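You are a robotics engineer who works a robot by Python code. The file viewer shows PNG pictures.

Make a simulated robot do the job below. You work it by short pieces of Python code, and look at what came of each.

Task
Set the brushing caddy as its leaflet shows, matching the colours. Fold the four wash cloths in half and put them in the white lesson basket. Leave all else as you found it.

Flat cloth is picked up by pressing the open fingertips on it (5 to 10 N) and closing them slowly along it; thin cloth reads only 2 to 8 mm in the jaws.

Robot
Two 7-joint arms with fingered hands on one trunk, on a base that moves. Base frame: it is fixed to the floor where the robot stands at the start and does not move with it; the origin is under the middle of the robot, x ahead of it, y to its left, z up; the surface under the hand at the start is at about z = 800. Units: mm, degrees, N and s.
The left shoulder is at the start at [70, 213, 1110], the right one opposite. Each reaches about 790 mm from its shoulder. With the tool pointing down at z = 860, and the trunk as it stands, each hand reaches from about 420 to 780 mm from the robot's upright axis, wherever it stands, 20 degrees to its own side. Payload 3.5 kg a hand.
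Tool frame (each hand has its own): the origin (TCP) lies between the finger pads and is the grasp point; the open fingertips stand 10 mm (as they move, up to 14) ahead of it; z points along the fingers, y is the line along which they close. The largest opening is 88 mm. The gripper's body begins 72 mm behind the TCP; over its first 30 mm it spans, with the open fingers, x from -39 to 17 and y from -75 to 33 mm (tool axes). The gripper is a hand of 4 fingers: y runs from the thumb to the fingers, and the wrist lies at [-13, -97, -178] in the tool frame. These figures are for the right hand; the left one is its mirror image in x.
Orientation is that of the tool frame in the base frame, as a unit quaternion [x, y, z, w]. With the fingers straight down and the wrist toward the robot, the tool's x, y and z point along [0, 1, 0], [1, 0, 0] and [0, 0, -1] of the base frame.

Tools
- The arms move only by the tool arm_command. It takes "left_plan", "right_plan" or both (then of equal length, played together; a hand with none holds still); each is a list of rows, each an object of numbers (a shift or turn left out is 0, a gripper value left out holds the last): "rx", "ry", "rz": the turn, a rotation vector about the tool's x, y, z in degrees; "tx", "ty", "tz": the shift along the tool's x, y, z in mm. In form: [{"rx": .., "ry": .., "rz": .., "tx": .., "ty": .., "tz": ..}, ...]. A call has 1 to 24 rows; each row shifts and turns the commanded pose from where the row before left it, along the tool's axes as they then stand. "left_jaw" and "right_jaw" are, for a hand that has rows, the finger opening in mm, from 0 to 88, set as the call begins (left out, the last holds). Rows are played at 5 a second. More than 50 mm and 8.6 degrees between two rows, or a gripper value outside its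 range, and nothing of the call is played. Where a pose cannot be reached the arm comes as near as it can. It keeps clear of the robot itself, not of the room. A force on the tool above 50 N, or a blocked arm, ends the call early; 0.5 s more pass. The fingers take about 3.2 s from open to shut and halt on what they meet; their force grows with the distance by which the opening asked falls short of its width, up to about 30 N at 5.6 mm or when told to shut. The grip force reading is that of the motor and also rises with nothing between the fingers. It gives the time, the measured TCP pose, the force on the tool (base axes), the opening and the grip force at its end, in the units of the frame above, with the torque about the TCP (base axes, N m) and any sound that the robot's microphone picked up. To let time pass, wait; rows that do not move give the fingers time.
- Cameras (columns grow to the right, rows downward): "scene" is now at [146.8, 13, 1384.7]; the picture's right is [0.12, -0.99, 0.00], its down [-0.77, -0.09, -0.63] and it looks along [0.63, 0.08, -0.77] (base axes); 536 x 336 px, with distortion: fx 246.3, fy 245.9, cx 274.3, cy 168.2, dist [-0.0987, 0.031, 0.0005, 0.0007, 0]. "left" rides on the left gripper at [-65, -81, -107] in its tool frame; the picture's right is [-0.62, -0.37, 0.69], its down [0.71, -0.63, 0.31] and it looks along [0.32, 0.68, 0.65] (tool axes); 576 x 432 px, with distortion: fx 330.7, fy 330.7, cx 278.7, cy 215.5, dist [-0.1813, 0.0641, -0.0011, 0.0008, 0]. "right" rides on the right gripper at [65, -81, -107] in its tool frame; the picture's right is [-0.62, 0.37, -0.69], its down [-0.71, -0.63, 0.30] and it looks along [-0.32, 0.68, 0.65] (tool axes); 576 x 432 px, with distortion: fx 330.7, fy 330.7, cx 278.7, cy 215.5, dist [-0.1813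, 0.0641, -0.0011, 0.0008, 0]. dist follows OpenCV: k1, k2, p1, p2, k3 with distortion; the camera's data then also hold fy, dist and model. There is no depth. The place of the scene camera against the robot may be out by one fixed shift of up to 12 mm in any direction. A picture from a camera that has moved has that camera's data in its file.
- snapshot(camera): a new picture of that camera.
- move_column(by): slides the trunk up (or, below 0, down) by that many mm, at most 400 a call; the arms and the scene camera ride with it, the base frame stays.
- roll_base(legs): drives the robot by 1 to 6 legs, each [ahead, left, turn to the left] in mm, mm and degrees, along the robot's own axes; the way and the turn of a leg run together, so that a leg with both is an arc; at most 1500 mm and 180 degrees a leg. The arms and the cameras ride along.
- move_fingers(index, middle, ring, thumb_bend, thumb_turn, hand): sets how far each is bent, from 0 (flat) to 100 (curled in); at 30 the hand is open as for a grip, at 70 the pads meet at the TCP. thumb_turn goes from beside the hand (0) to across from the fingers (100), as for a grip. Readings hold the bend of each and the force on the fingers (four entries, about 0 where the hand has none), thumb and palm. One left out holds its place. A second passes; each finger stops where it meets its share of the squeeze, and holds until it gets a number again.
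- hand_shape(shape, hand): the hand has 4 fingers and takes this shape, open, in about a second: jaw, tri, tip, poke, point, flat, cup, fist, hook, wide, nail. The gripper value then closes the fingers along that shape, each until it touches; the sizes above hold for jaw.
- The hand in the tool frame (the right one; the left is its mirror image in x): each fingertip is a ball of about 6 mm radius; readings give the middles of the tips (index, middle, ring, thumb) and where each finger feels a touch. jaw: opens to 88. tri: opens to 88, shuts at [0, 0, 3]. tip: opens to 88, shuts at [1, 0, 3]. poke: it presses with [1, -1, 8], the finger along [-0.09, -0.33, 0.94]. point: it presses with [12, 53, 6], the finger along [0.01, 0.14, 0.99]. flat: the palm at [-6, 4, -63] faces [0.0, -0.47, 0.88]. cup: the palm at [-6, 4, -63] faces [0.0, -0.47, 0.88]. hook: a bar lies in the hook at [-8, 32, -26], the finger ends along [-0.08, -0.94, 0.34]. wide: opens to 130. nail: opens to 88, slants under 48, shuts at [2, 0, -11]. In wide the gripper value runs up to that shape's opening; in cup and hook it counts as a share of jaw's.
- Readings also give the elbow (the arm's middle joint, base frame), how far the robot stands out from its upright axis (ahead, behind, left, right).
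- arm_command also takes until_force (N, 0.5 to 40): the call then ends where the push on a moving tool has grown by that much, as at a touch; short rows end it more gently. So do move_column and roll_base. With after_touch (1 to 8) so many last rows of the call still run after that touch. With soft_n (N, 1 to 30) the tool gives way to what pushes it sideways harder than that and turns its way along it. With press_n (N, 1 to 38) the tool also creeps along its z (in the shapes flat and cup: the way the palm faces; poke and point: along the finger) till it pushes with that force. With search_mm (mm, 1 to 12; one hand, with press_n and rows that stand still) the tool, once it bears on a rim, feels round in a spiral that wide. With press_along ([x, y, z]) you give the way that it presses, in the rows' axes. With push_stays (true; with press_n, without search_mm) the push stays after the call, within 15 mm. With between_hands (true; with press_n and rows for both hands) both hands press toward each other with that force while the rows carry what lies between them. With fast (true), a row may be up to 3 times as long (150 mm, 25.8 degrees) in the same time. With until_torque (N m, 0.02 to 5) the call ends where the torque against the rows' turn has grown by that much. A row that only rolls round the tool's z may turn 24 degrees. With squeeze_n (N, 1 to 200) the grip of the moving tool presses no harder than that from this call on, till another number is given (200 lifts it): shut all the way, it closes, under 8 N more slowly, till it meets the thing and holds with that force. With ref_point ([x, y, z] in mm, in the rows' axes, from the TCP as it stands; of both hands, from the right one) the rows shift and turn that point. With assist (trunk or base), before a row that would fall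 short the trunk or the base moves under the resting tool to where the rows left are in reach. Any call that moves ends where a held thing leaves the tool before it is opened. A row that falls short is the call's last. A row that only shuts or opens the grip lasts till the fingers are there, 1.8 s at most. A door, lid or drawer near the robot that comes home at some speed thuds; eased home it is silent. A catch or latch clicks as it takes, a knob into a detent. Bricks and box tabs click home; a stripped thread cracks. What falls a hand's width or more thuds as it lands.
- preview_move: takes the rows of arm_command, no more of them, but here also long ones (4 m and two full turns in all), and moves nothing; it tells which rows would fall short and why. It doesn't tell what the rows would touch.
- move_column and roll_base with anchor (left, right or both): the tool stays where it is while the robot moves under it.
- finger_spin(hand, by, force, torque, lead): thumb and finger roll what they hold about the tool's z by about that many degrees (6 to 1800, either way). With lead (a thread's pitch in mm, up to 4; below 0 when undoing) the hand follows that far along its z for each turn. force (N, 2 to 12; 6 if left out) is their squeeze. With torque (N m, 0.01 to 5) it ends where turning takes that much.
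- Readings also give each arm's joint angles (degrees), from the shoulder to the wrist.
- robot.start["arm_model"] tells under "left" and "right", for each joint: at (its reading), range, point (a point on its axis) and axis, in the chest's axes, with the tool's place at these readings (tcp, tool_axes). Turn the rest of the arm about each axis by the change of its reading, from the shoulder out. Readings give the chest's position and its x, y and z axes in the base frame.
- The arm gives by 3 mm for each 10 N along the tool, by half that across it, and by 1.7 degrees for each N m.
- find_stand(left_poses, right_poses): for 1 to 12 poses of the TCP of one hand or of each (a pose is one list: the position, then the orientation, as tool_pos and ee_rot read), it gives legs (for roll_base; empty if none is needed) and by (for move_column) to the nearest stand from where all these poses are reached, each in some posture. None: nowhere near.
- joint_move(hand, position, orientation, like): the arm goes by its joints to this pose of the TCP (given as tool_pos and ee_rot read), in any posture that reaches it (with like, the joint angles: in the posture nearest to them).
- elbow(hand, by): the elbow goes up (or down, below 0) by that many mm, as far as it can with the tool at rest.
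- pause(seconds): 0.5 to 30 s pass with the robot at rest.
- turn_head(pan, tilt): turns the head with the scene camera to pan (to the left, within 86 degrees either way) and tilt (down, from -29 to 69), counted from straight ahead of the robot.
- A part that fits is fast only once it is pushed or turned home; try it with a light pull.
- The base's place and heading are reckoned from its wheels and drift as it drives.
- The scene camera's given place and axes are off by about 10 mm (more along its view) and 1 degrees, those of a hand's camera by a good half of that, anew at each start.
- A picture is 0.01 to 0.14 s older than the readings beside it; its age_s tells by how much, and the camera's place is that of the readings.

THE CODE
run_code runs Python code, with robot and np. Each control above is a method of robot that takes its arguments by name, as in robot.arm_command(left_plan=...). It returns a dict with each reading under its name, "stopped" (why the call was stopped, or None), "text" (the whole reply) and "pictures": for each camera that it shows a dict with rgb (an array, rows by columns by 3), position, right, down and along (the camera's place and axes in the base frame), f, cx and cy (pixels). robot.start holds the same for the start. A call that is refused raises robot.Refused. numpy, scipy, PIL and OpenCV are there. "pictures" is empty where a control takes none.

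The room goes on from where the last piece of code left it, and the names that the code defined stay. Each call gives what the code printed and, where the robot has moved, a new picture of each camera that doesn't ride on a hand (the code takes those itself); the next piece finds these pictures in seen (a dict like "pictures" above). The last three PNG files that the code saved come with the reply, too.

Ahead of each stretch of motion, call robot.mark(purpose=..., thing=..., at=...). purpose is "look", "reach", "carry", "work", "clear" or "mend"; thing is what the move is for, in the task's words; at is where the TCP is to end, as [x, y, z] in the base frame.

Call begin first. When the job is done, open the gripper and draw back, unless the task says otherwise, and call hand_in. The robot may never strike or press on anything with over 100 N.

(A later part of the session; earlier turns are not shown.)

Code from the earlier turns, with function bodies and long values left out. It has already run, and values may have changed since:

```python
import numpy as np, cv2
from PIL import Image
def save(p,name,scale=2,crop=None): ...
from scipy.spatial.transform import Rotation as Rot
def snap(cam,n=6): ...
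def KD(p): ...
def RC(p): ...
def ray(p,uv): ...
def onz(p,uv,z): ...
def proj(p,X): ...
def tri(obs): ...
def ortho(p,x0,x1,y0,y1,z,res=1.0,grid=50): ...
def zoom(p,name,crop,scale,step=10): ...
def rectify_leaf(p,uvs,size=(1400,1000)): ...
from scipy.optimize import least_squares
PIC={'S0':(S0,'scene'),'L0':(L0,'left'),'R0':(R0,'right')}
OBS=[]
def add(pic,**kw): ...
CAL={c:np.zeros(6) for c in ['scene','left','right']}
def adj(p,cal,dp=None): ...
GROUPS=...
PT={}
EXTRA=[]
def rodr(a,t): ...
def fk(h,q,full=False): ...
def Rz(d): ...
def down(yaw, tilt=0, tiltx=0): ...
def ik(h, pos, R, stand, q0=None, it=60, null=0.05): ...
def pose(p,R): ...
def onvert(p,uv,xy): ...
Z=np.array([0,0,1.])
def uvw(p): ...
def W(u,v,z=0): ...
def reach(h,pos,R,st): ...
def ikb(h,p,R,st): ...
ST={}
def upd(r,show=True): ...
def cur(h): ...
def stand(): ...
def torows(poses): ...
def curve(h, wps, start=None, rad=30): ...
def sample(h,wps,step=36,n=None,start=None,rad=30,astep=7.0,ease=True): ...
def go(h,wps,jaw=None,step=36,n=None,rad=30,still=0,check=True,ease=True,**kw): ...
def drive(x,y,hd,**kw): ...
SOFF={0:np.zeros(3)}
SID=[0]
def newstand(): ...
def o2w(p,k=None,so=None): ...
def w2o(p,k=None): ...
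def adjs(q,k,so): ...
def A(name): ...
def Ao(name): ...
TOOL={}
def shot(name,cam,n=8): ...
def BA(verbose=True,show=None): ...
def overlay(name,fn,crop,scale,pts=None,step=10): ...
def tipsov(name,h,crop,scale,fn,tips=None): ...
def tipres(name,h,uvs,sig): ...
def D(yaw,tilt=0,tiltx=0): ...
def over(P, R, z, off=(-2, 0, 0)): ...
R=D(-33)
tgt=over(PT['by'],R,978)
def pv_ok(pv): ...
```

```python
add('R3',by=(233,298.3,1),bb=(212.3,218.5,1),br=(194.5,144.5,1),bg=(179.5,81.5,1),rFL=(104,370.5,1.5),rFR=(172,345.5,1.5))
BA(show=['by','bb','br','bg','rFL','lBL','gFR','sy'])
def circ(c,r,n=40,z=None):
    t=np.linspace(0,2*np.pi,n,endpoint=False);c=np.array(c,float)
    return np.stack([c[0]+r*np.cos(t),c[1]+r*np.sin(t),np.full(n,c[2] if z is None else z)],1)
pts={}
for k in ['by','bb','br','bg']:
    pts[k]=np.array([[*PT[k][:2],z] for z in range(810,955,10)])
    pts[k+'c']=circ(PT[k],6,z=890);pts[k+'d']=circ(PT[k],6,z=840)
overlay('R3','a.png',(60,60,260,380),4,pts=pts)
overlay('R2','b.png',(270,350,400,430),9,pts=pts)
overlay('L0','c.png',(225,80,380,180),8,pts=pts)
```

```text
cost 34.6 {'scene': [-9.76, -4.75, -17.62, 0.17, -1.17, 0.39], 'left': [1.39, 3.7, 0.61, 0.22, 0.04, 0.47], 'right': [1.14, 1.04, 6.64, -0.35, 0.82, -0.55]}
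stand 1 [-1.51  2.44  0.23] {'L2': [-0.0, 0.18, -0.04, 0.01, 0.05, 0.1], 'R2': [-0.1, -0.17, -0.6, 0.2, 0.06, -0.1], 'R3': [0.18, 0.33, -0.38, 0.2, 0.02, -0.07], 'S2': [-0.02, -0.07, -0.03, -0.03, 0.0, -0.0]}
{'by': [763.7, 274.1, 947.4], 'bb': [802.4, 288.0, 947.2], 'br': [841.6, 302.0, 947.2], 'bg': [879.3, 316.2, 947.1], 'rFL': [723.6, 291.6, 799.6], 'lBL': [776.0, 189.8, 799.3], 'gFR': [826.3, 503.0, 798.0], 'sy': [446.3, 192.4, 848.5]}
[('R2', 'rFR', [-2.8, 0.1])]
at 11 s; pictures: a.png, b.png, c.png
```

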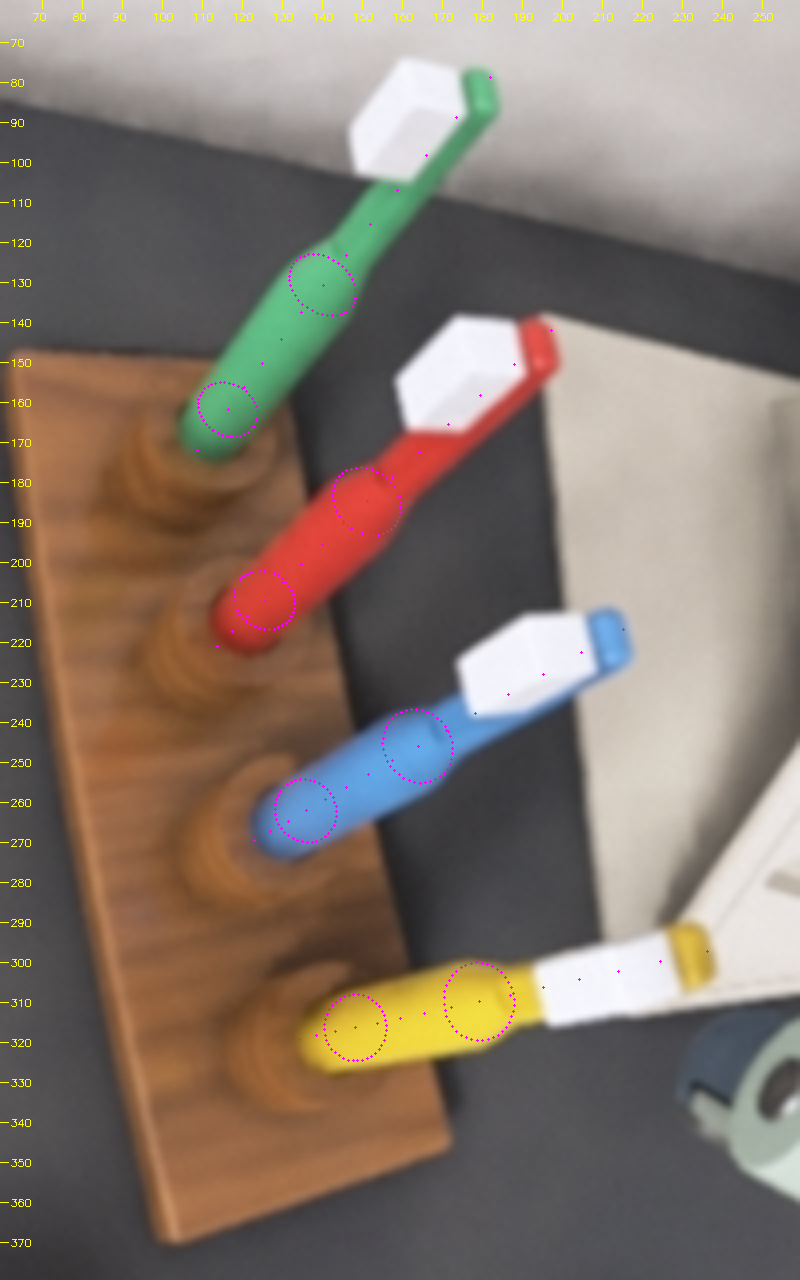

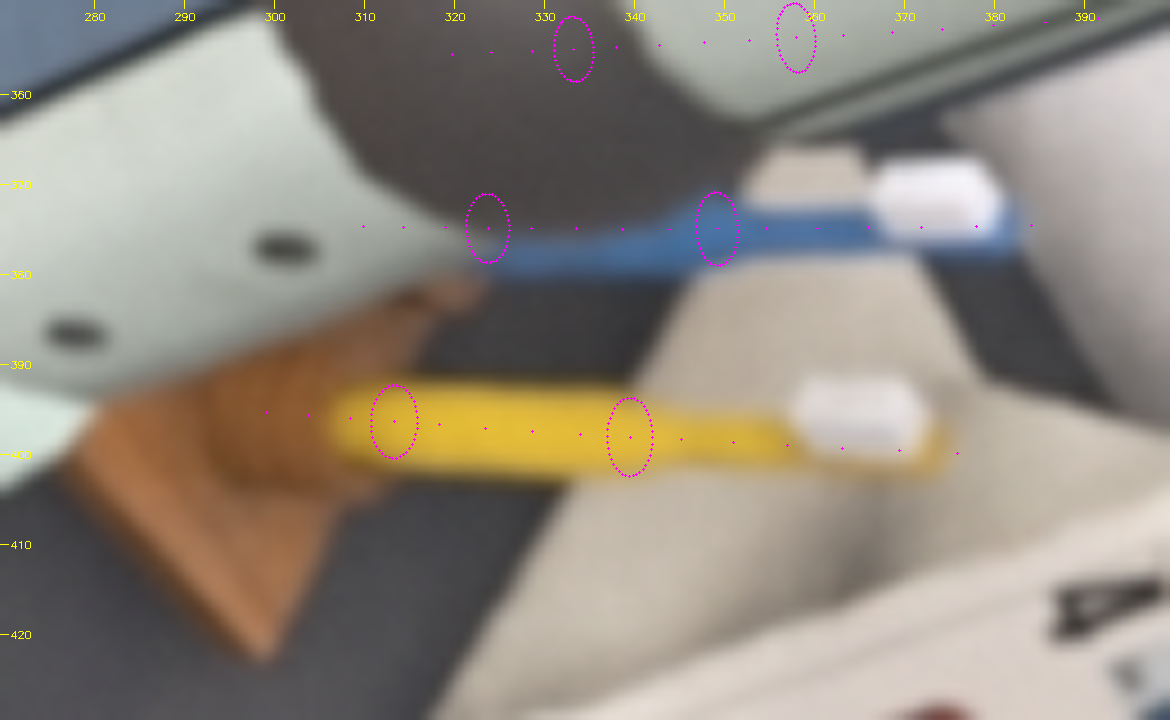

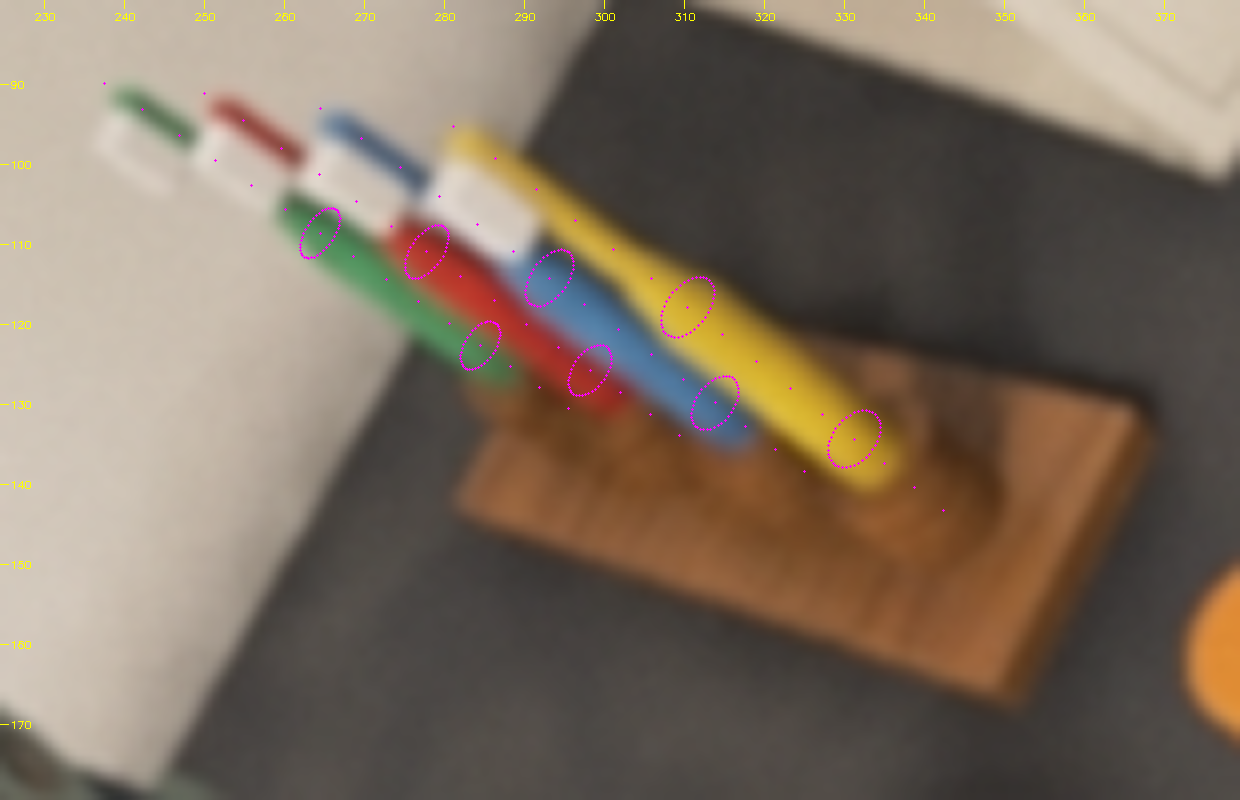

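```python
def intool(name,P):
    # world point -> tool frame, as this picture's camera sees it
    tp,tR=TOOL[name];q=A(name);q0=adj(PIC[name][0],CAL[PIC[name][1]])
    c=RC(q)@(np.array(P,float)-q['position']);return tR.T@(RC(q0).T@c+q0['position']-tp)
g=intool('R3',[*PT['by'][:2],890]);print(g)
p,R=cur('right');tgt=p+R@np.array([g[0]+2,g[1],0]);tgt[2]=891
go('right',[([*tgt[:2],955],D(-33)),(tgt,None)],step=22)
shot('R4','right')
pts={}
for k in ['by','bb']:
    pts[k]=np.array([[*PT[k][:2],z] for z in range(810,955,10)])
    pts[k+'c']=circ(PT[k],6.5,z=890);pts[k+'d']=circ(PT[k],6.5,z=830)
overlay('R4','a.png',(60,60,460,400),3,pts=pts)
```

```text
[-2.5823892  -1.72960854 87.69932841]
t 12.4 stopped None base [14.8, 280.6, 29.1] chest z 1169.3
  right [767.0, 270.1, 891.0] F [0.1, 0.3, -0.2] open 35.0 grip 0.1 ff [0.1, 0.0, 0.0, 0.0, 0.0, 0.0] q [101.3, 12.3, 24.4, 44.7, 55.3, -13.4, 13.9]
  >> right joints allow a turn about the tool's z of: [10.0, -110.0]
  rows 6 miss [0.5 0.5 0. ] 0.4
at 12 s; pictures: scene, a.png
```

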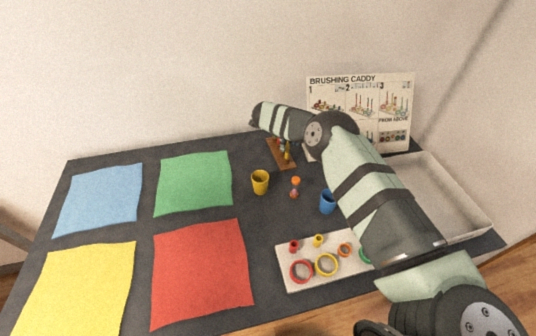

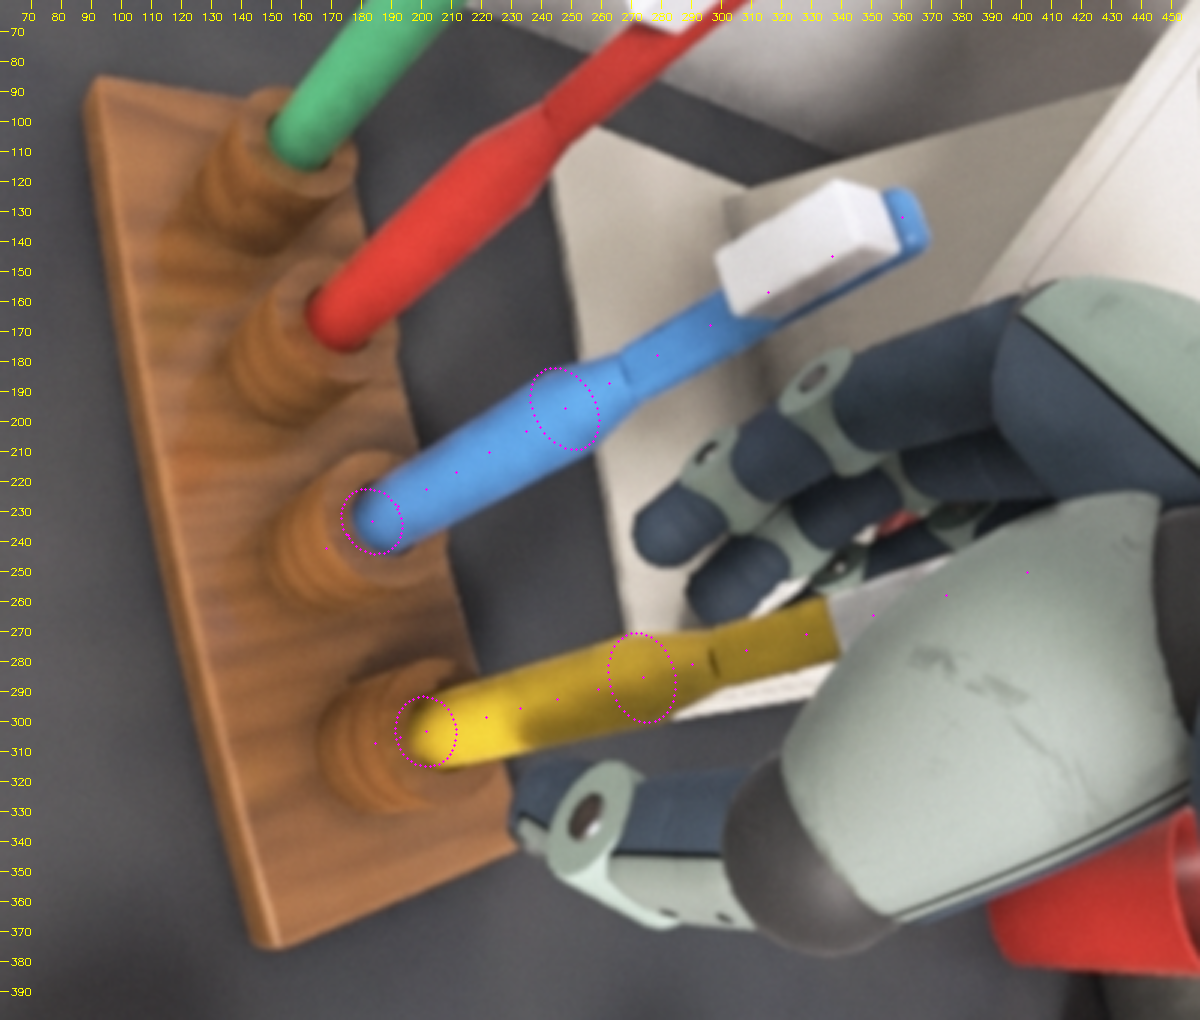

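```python
add('R4',bb=(362,132.5,1))
print(intool('R4',[*PT['by'][:2],888]))
def grip(h,jaw,n=None,rows=1,**kw):
    a={h+'_plan':[{'tz':0}]*rows,h+'_jaw':jaw}
    if n:a['squeeze_n']=n
    r=upd(robot.arm_command(**a,**kw),h);print('  tips',r[h+'_fingertips']);return r
r=grip('right',0,10)
print(r['text'])
shot('R5','right');overlay('R5','a.png',(60,60,460,400),3,pts=pts)
```

```text
[-2.22176337 -0.77620503  2.99684883]
t 14.5 stopped None base [14.8, 280.6, 29.1] chest z 1169.3
  right [766.5, 269.9, 890.8] F [-0.3, 0.1, 0.7] open 1.2 grip 7.1 ff [7.2, 2.2, 0.1, 0.0, 9.6, 0.0] q [101.4, 12.4, 24.4, 44.9, 55.3, -13.2, 13.9]
  >> right joints allow a turn about the tool's z of: [10.0, -110.0]
  tips [[5.8, 2.3, 3.7], [-9.9, 5.6, 2.9], [-23.0, -1.9, 1.5], [-0.8, -12.3, 3.4]]
time: 14.5
left_tool_pos: [265.7, 779.0, 1133.1]
left_ee_rot: [0.507, 0.862, -0.003, -0.003]
left_contact_force: [0.0, 0.2, 0.1]
left_mean force: [0.07, 0.22, 0.12]
left_torque: [-0.03, 0.0, -0.02]
left_opening: 87.6
left_grasp_force: 0.0
left_shape: jaw
left_bend: [30.0, 30.0, 30.0, 30.0, 97.0]
left_finger forces: [0.1, 0.1, 0.0, 0.1, 0.0, 0.1]
left_fingertips: [[-4.4, 48.6, 2.2], [9.8, 50.1, 3.7], [22.6, 49.8, 0.0], [-0.3, -49.7, 1.6]]
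left_joint angles: [156.6, 60.6, 52.0, 114.8, 73.9, -8.2, -39.7]
left_elbow: [-80.1, 752.1, 1313.9]
right_tool_pos: [766.5, 269.9, 890.8]
right_ee_rot: [0.881, 0.474, 0.001, 0.002]
right_contact_force: [-0.3, 0.1, 0.7]
right_mean force: [-0.02, 0.18, 0.31]
right_torque: [0.0, -0.06, 0.0]
right_opening: 1.2
right_grasp_force: 7.1
right_shape: jaw
right_bend: [68.0, 70.0, 72.0, 65.0, 100.0]
right_finger forces: [7.2, 2.2, 0.1, 0.0, 9.6, 0.0]
right_fingertips: [[5.8, 2.3, 3.7], [-9.9, 5.6, 2.9], [-23.0, -1.9, 1.5], [-0.8, -12.3, 3.4]]
right_touch: [[3.3, 0.6, 3.9], [-7.8, 1.8, 3.3], -, [-1.9, -9.3, 3.4]]
right_joint angles: [101.4, 12.4, 24.4, 44.9, 55.3, -13.2, 13.9]
right_elbow: [455.1, 223.0, 1201.0]
right joints allow a turn about the tool's z of: [10.0, -110.0]
trunk travel left (down, up): [-733.0, 107.0]
robot x, y, heading: [14.8, 280.6, 29.1]
stands out: [690.0, 260.0, 540.0, 420.0]
chest position: [14.6, 280.5, 1169.3]
chest axes: [[0.873, 0.4878, -0.0033], [-0.4878, 0.873, -0.0006], [0.0026, 0.0022, 1.0]]
head pan, tilt: [-28.0, 48.0]
at 14 s; pictures: scene, a.png
```

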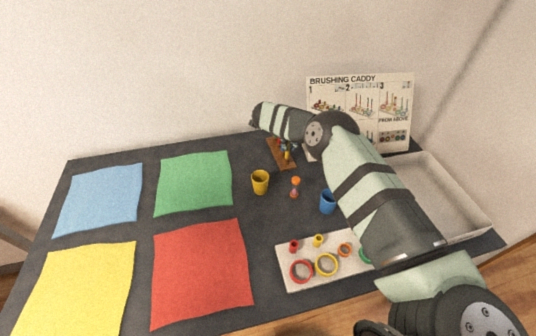

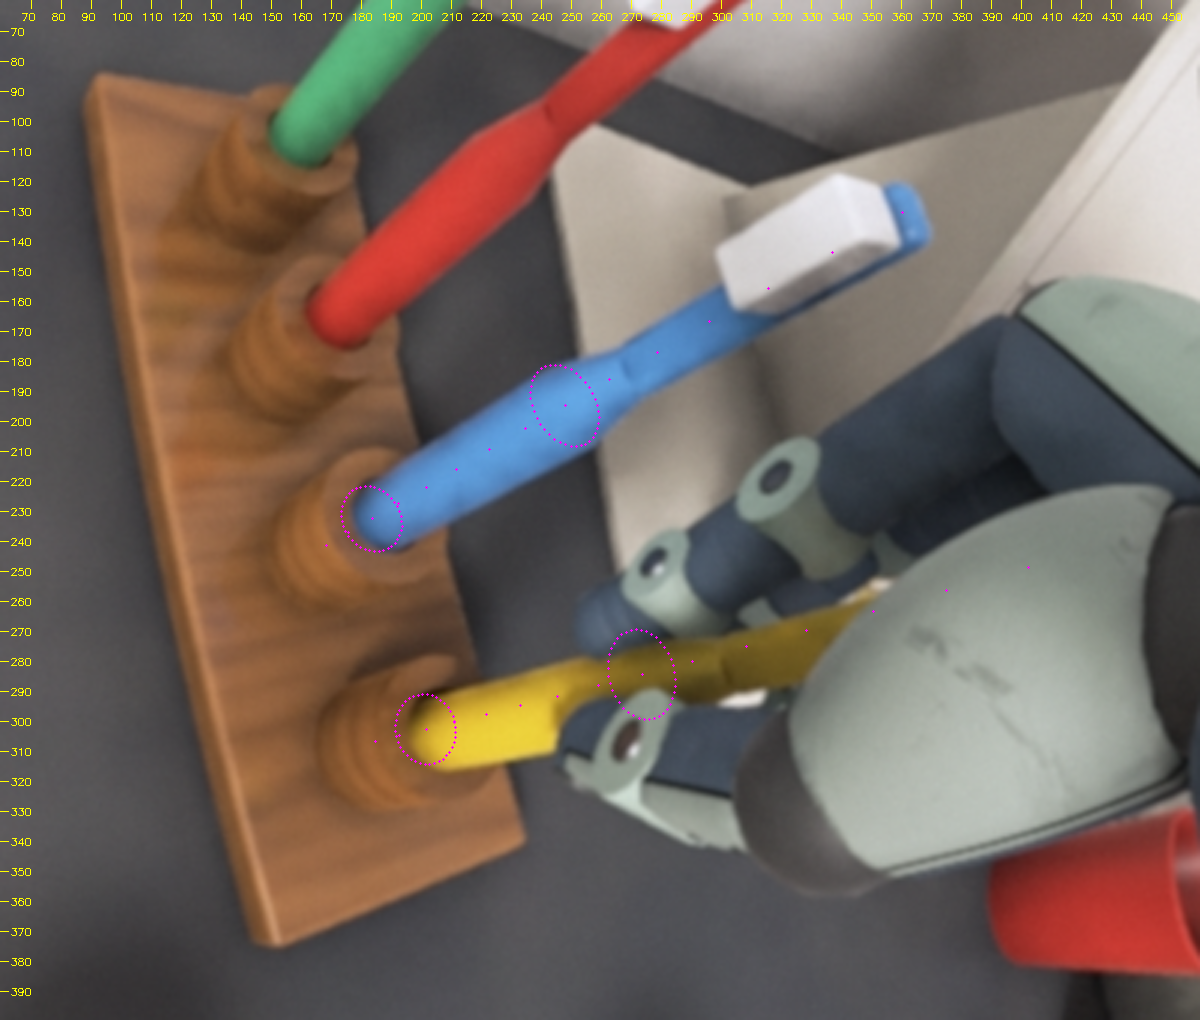

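```python
def hvec(): return Rz(ST['robot x, y, heading'][2])[:,0]
def carry_brush(k,back,yaw,z=985,zl=965):
    p,R=cur('right');R2_=D(yaw);fin=over(PT[k],R2_,z,off=(-3,-3,0))
    robot.mark(purpose='carry',thing={'sy':'yellow','sb':'blue','sr':'red','sg':'green'}[k]+' toothbrush',at=[*fin[:2],897])
    go('right',[([*p[:2],max(zl,z)],R),(fin+back*hvec(),R2_)],rad=25,step=34)
    upd(robot.roll_base(legs=[[-back,0,0]]),'right');newstand()
carry_brush('sy',180,52)
shot('R6','right');shot('S6','scene')
overlay('R6','a.png',(0,0,576,432),2,step=20);overlay('S6','b.png',(200,60,440,260),5,step=20)
```

```text
t 18.3 stopped None base [14.8, 280.6, 29.1] chest z 1169.5
  right [603.6, 279.0, 985.3] F [0.0, -0.1, 0.0] open 2.6 grip 7.1 ff [6.1, 3.2, 0.1, 0.0, 6.7, 0.0] q [145.8, 50.8, 19.5, 110.4, 24.6, -5.3, -58.8]
  >> right joints allow a turn about the tool's z of: [260.0, -200.0]
  rows 16 miss [-0.6 -1.   0.3] 0.37
t 20.4 stopped None base [-147.9, 190.8, 29.1] chest z 1169.4
  right [445.5, 191.3, 985.0] F [0.2, 0.2, -0.4] open 2.6 grip 6.8 ff [6.2, 3.1, 0.1, 0.0, 6.7, 0.0] q [145.7, 50.8, 19.4, 110.4, 24.6, -5.1, -58.8]
at 20 s; pictures: scene, a.png, b.png
```

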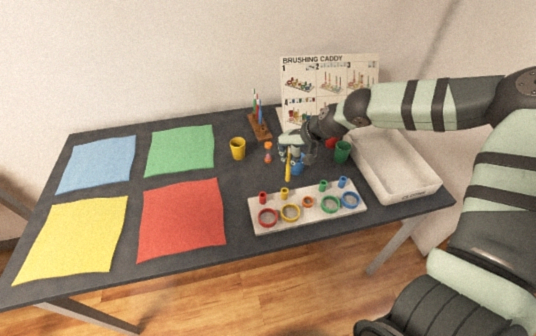

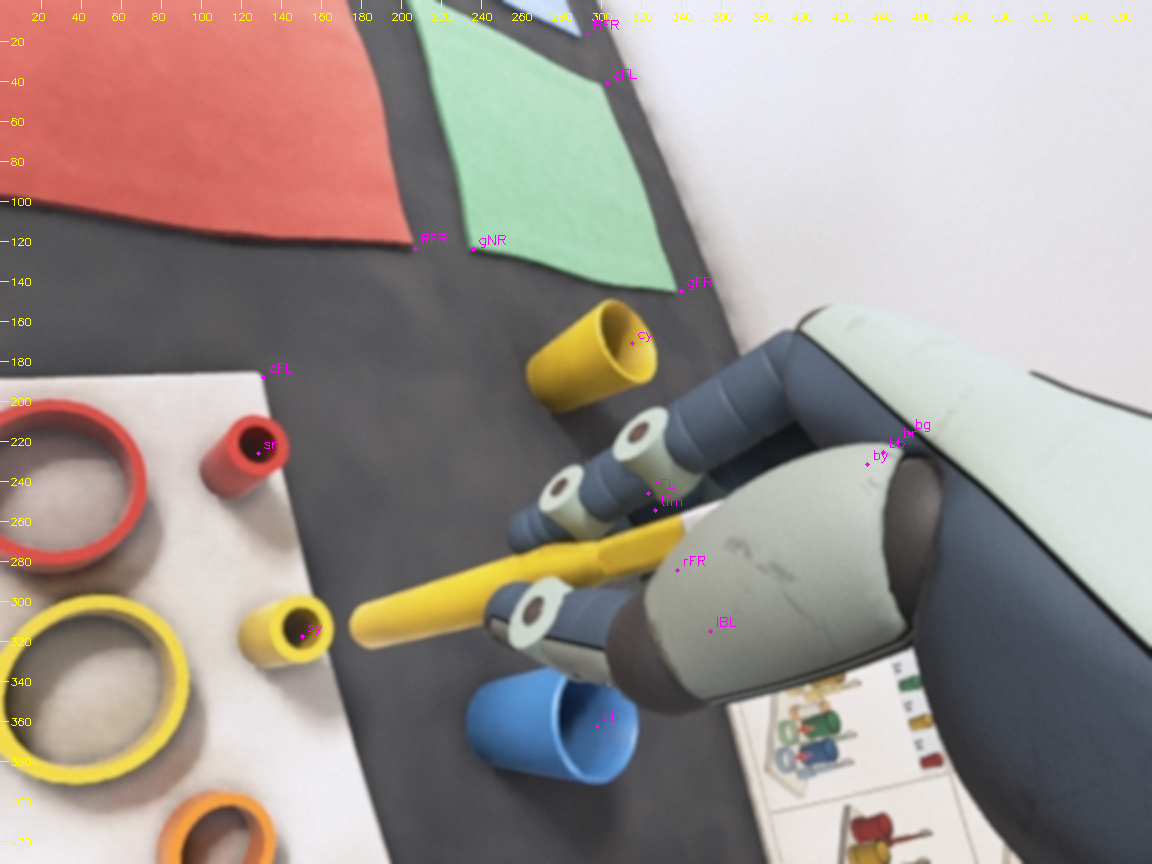

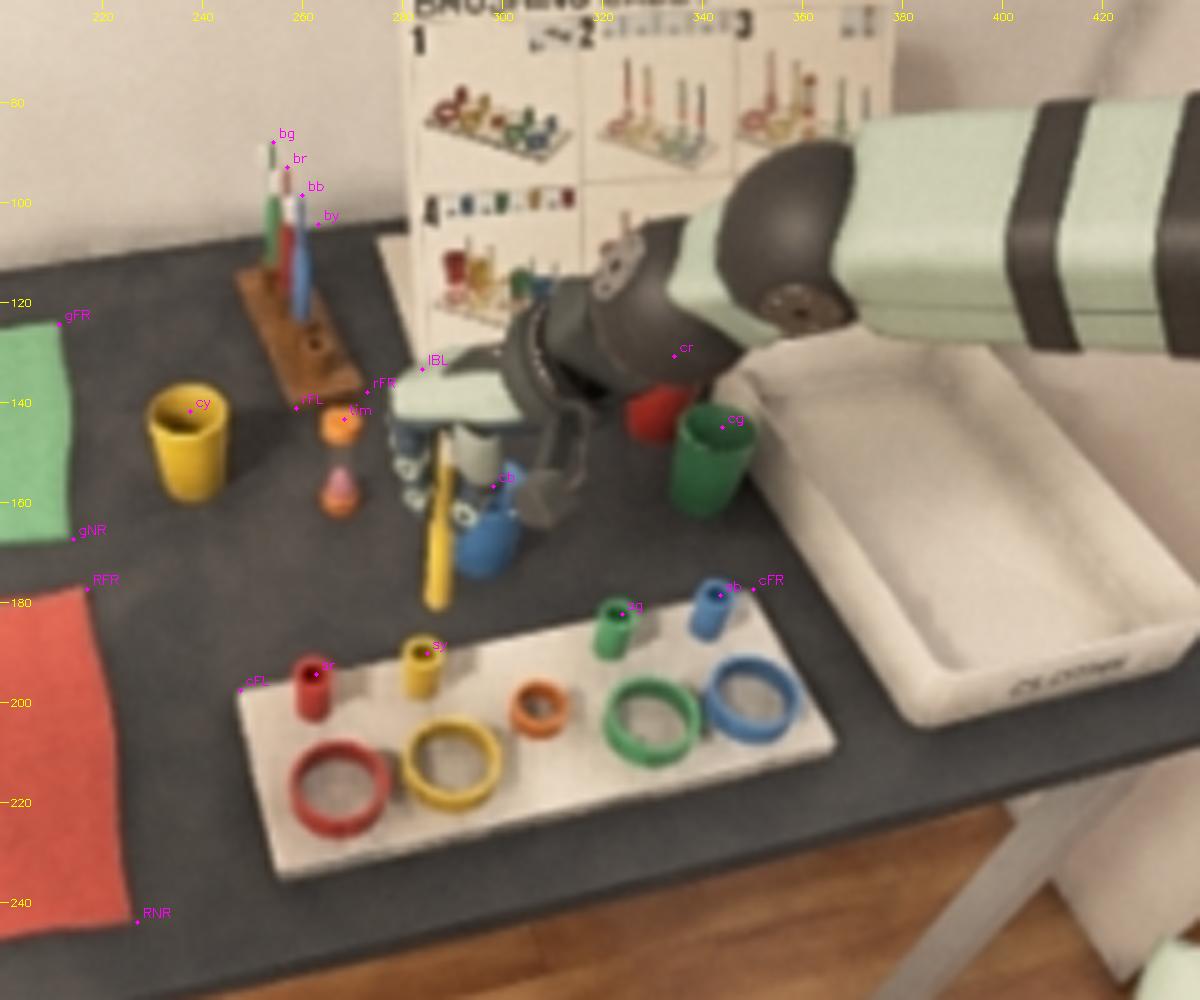

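```python
from scipy.ndimage import map_coordinates, gaussian_filter
def edges(rgb,uv,nrm,w):
    f=rgb.astype(np.float32);s=np.arange(-w,w+.01,.25)
    P=uv[:,None,:]+s[None,:,None]*nrm[:,None,:]
    v=np.stack([map_coordinates(f[...,c],[P[...,1],P[...,0]],order=3,mode='nearest') for c in range(3)],-1)
    v=gaussian_filter(v,(0,1.5,0));g=np.linalg.norm(np.gradient(v,axis=1),axis=2)
    g=g*np.exp(-(s/(1.5*w))**2);i=g.argmax(1)
    ok=(i>0)&(i<len(s)-1)&(uv[:,0]>2)&(uv[:,1]>2)&(uv[:,0]<rgb.shape[1]-3)&(uv[:,1]<rgb.shape[0]-3)
    return s[i],g.max(1)*ok
def fitcirc(name,c,r,ws=(4,2.5,1.5),fixr=False,q=None,sel=None):
    q=q or A(name);rgb=PIC[name][0]['rgb'];x=np.array([c[0],c[1],r],float);z=c[2]
    for w in ws:
        uv=proj(q,circ([x[0],x[1],z],x[2],48));t=np.roll(uv,-1,0)-np.roll(uv,1,0);n=np.stack([t[:,1],-t[:,0]],1);n/=np.linalg.norm(n,axis=1)[:,None]
        d,g=edges(rgb,uv,n,w);tg=uv+d[:,None]*n;wt=np.minimum(g/(np.percentile(g,75)+1e-6),1)
        if sel is not None: wt=wt*sel(uv)
        f=lambda y:np.r_[(((proj(q,circ([y[0],y[1],z],y[2],48))-tg)*n).sum(1))*wt,(y[2]-r)*(20 if fixr else .05)]
        s=least_squares(f,x,loss='cauchy',f_scale=.5);x=s.x
    return np.array([x[0],x[1],z]),x[2],float(np.sqrt(np.mean(s.fun**2)))
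def obs_circ(name,k,r,guess=None,sig=.5,**kw):
    c=PT[k] if guess is None else onz(A(name),guess,PT[k][2])
    c2,r2,e=fitcirc(name,c,r,**kw);uv=proj(A(name),c2)[0]
    OBS[:]=[o for o in OBS if not(o[0]==name and o[1]==k)];add(name,**{k:(*uv,sig)});print(name,k,uv.round(1),'r',round(r2,2),'rms',round(e,2),'d',(c2-PT[k]).round(1));return circ(c2,r2)
pts={}
pts['a']=obs_circ('R6','sy',7.5,(150.3,313.5));pts['b']=obs_circ('R6','sr',7.5,(128.8,222.3));pts['c']=obs_circ('R6','cy',26,(313.5,170),sig=.8)
overlay('R6','a.png',(90,190,330,350),6,pts=pts)
zoom(PIC['S6'][0],'b.png',(240,130,370,240),10)
```

```text
R6 sy [150.7 313.7] r 7.45 rms 0.03 d [-0.   2.8  0. ]
R6 sr [128.6 221.8] r 7.38 rms 0.0 d [-0.4  3.3  0. ]
R6 cy [314.5 170.6] r 26.32 rms 0.25 d [-1.8  0.5  0. ]
at 20 s; pictures: a.png, b.png
```

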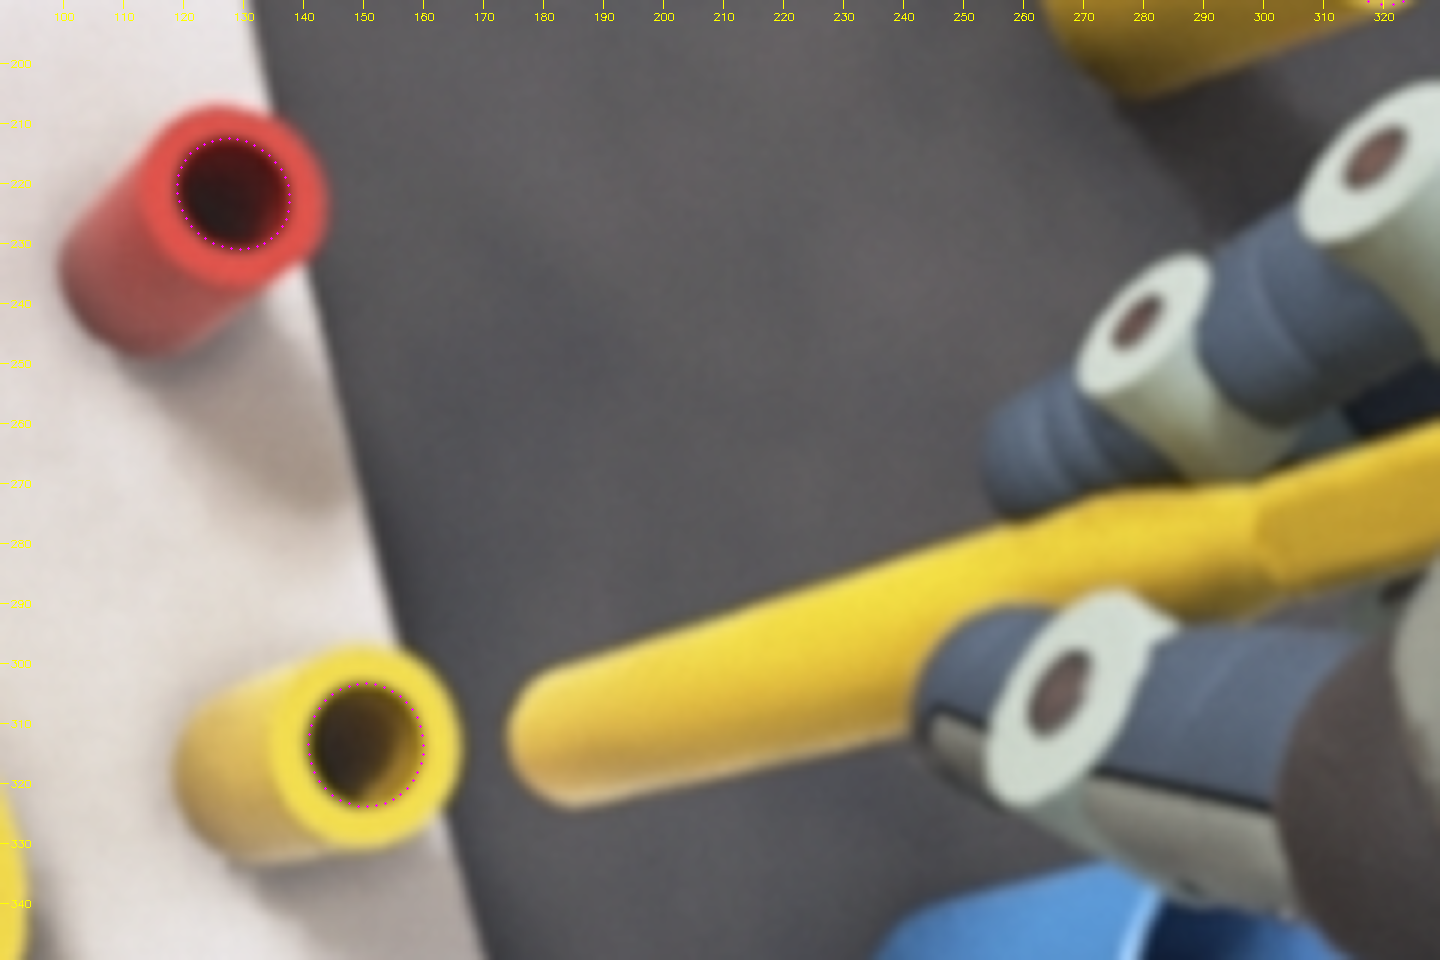

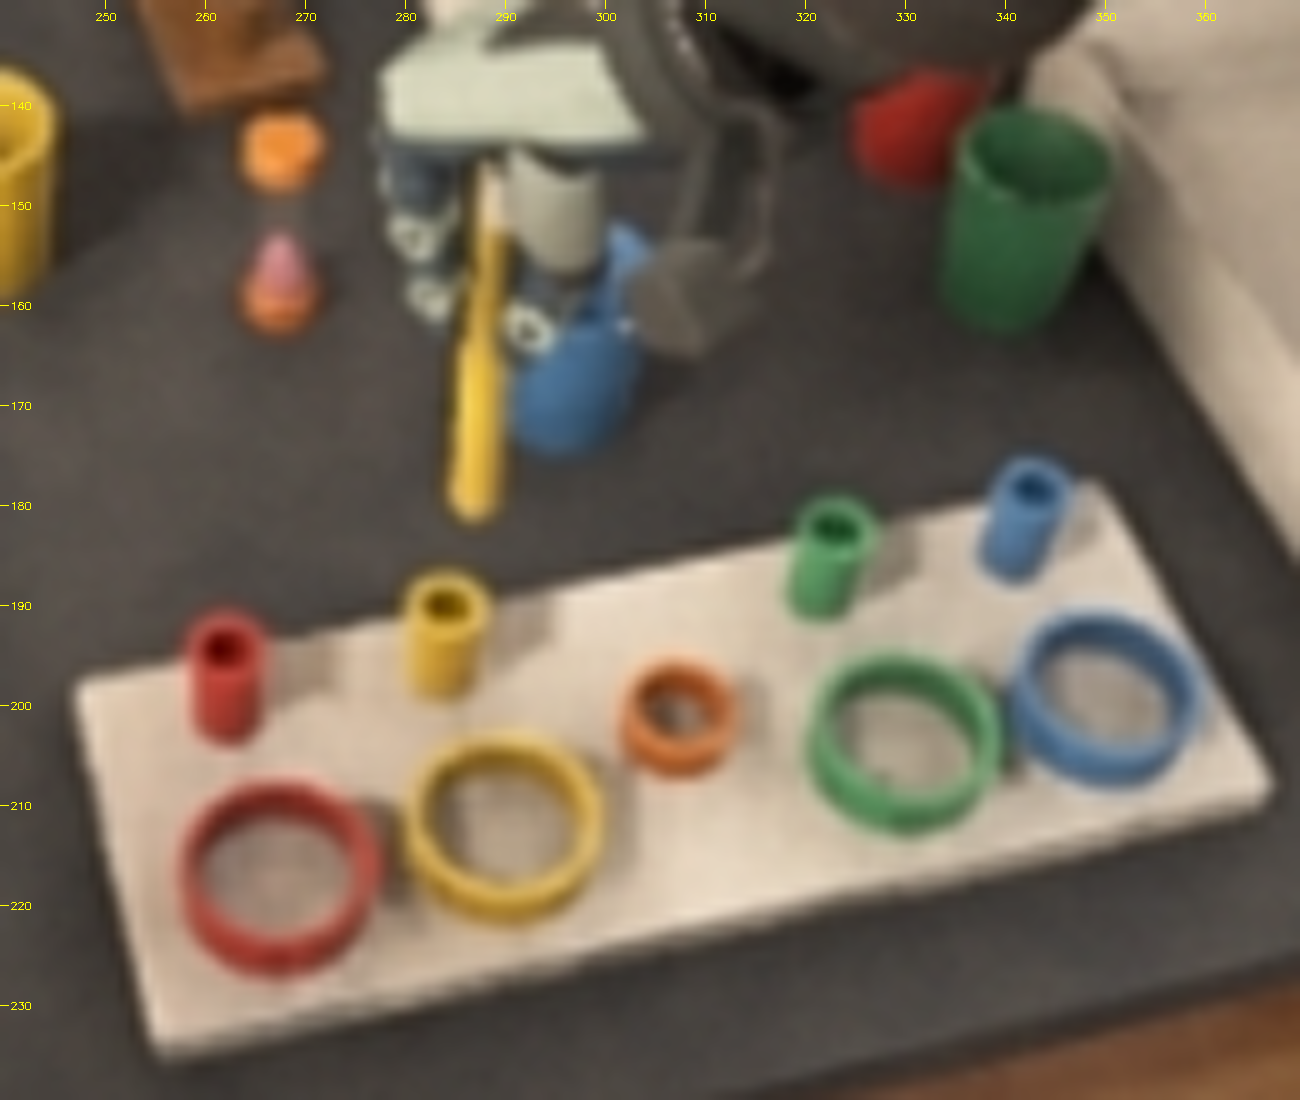

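```python
add('S6',sr=(261.4,193.9,.4),sy=(283.4,189.6,.4),sg=(322.6,181.8,.4),sb=(342.2,178,.4),cFL=(246.6,197.4),cFR=(349.2,177.2),tim=(267.2,143.2),cg=(342.3,145),cy=(237,141.5),gNR=(213.3,167.4),gFR=(211,123.7),RFR=(216.2,176.3),RNR=(225.5,243.8),e1=(286.3,179.2,.4))
add('R6',cFL=(129.7,185,1),RFR=(205,120.5,1),gNR=(233.5,122.5,1),gFR=(338,144.3,1),gFL=(300.5,41,1),e1=(184.5,312.5,.5))
BA(show=['e1','sy','sr','sg','sb','cFL','gFR','bb'])
def axisfit(obs):
    # 3D line from two image points in each of two pictures
    N=[];O=[]
    for q,a,b in obs:
        o,d1=ray(q,a);_,d2=ray(q,b);n=np.cross(d1,d2);N.append(n/np.linalg.norm(n))
    d=np.cross(*N);d/=np.linalg.norm(d);return d*np.sign(d[2])
ax=axisfit([(A('R6'),(184.5,312.5),(238,296.7)),(A('S6'),(286.3,179.2),(287.2,164))]);print('axis',ax,np.degrees(np.arccos(ax[2])))
print('end in tool',intool('R6',PT['e1']),'delta',PT['sy']-PT['e1'])
```

```text
cost 42.6 {'scene': [-9.56, -6.07, -18.13, 0.22, -1.18, 0.42], 'left': [1.18, 3.75, 0.44, 0.19, -0.03, 0.53], 'right': [0.22, 1.28, 6.82, -0.42, 0.52, -0.58]}
stand 2 [-2.33 -2.41  0.26] {'R6': [0.43, 0.2, -0.31, 0.11, -0.22, -0.11], 'S6': [-0.09, -0.04, 0.1, -0.01, 0.01, 0.01]}
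{'e1': [445.9, 187.4, 902.9], 'sy': [446.5, 192.1, 849.7], 'sr': [427.8, 260.1, 849.8], 'sg': [481.3, 66.0, 849.8], 'sb': [499.7, -1.2, 849.8], 'cFL': [439.5, 309.8, 813.2], 'gFR': [826.1, 502.3, 798.9], 'bb': [801.8, 288.0, 948.6]}
[('R2', 'rFR', [-2.5, 0.1]), ('R3', 'rFL', [-1.5, 0.1]), ('S0', 'by', [-1.2, 0.1])]
axis [-0.03489107  0.02259603  0.99913564] 2.3824050303518214
end in tool [-4.49565184 -2.82407458 82.18598211] delta [  0.58069513   4.68649612 -53.15572184]
at 20 s; pictures: none, as the robot has not moved
```

```python
def upright(ax):
    c=np.cross(ax,Z);s=np.linalg.norm(c);return Rot.from_rotvec(c/(s+1e-9)*np.arcsin(min(1,s))).as_matrix()
def place_pose(name,e,target,ax=None,dyaw=0):
    # pose that brings the held point e (world, as seen in picture name) to target
    h=PIC[name][1];p,R=TOOL[name];et=intool(name,e);tt=intool(name,target)
    R2_=Rz(dyaw)@(R if ax is None else upright(Rz(-SOFF[SID[0]][2])@ax)@R)
    return p+R@tt-R2_@et,R2_
p,R=place_pose('R6',PT['e1'],PT['sy']+[0,0,11],ax);print(p)
go('right',[(p,R)],step=20)
shot('R7','right');shot('S7','scene')
overlay('R7','a.png',(120,230,280,370),7,pts={'s':circ(PT['sy'],7.5),'o':circ(PT['sy'],12.5)})
overlay('S7','b.png',(255,150,315,210),14,pts={'s':circ(PT['sy'],7.5)})
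```

```text
[448.79303247 194.03254091 942.9216075 ]
t 21.6 stopped None base [-147.8, 190.8, 29.1] chest z 1169.3
  right [449.0, 194.1, 942.1] F [0.2, -0.1, -0.2] open 3.2 grip 7.1 ff [4.5, 2.5, 0.0, 0.0, 6.8, 0.0] q [137.6, 51.2, 19.5, 107.8, 18.8, -3.3, -60.5]
  >> right joints allow a turn about the tool's z of: [270.0, -200.0]
  rows 4 miss [ 0.2  0.1 -0.8] 0.14
at 22 s; pictures: scene, a.png, b.png
```

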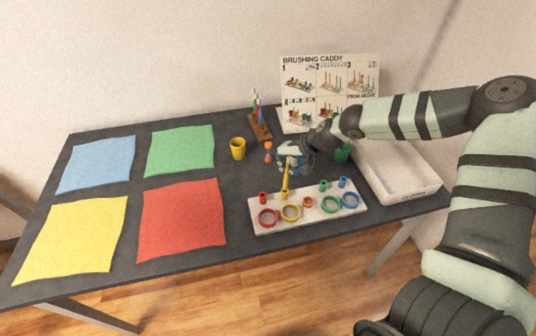

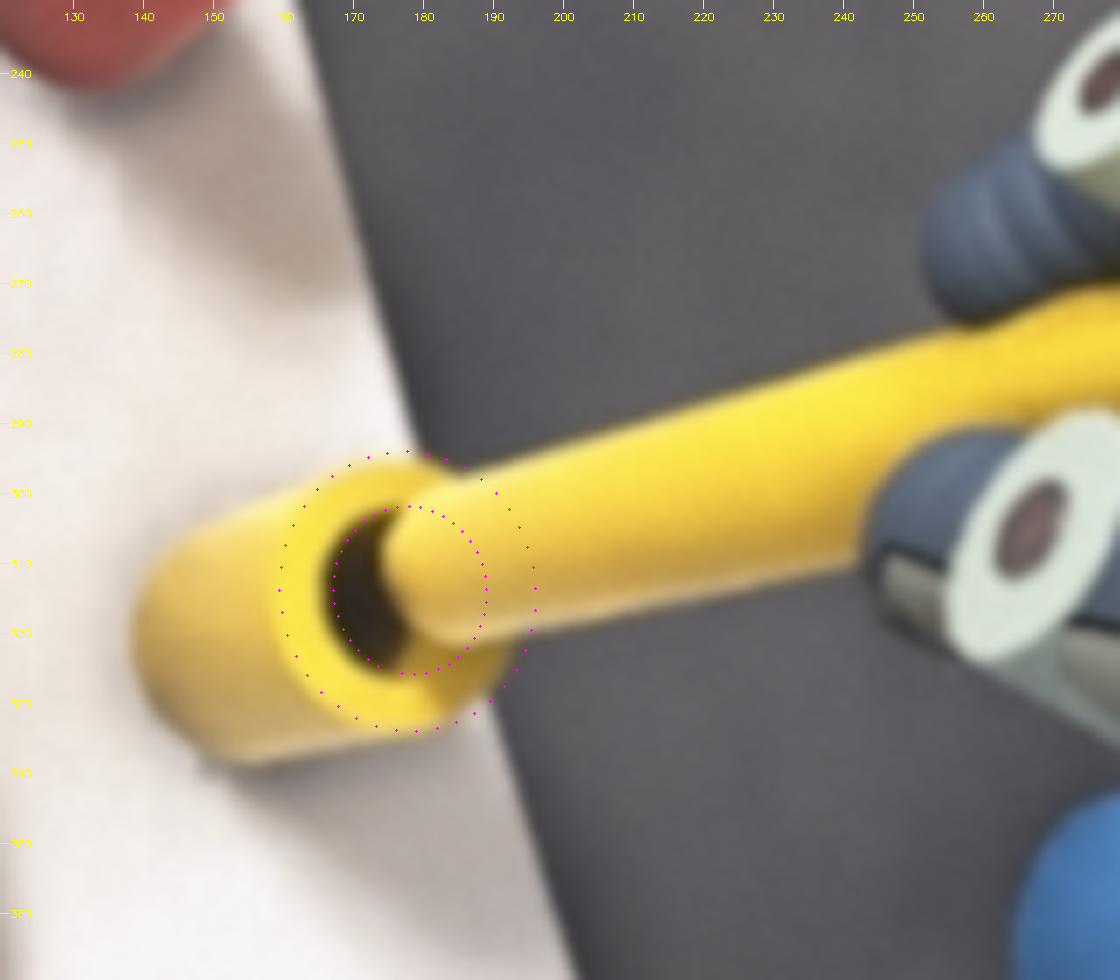

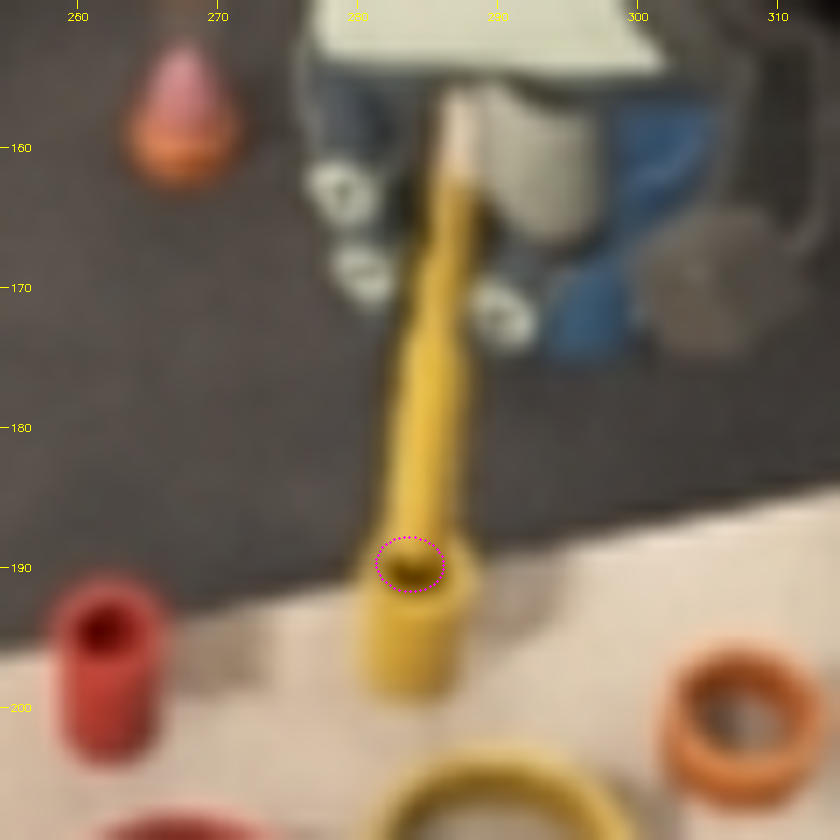

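```python
def relshift(name,uv_e,uv_t,zt,gap):
    q=A(name);t=onz(q,uv_t,zt);e=onz(q,uv_e,zt+gap);d=Rz(-SOFF[SID[0]][2])@(t-e);d[2]=0;return d
d=relshift('R7',(184.3,309.4),(175.6,313.8),PT['sy'][2],10.2);print(d)
p,R=cur('right')
robot.mark(purpose='carry',thing='yellow toothbrush',at=[*(p+d)[:2],898])
ps=[(p,R),(p+d-[0,0,2],R)]+[(p+d-[0,0,z],R) for z in (7,14,22,30,36,41,45,49)]
r=upd(robot.arm_command(right_plan=torows(ps),until_force=3),'right')
shot('R8','right');shot('S8','scene')
overlay('R8','a.png',(120,200,400,400),4,pts={'s':circ(PT['sy'],7.5),'o':circ(PT['sy'],12.5)})
```

```text
[-1.11340404 -1.42111497  0.        ]
t 23.1 stopped stopped in row 4 (right hand): the force on the tool changed by as much as was asked; the commanded pose now lies on the row's line, as far along as the tool got base [-147.8, 190.8, 29.1] chest z 1169.3
  right [447.9, 192.7, 930.0] F [0.0, 0.0, 0.9] open 2.8 grip 8.2 ff [7.2, 3.3, 0.1, 0.0, 8.1, 0.1] q [135.8, 51.4, 19.1, 107.7, 17.3, -2.1, -61.2]
  >> right joints allow a turn about the tool's z of: [270.0, -200.0] | stopped in row 4 (right hand): the force on the tool changed by as much as was asked; the commanded pose now lies on the row's line, as far along as the tool got
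at 23 s; pictures: scene, a.png
```

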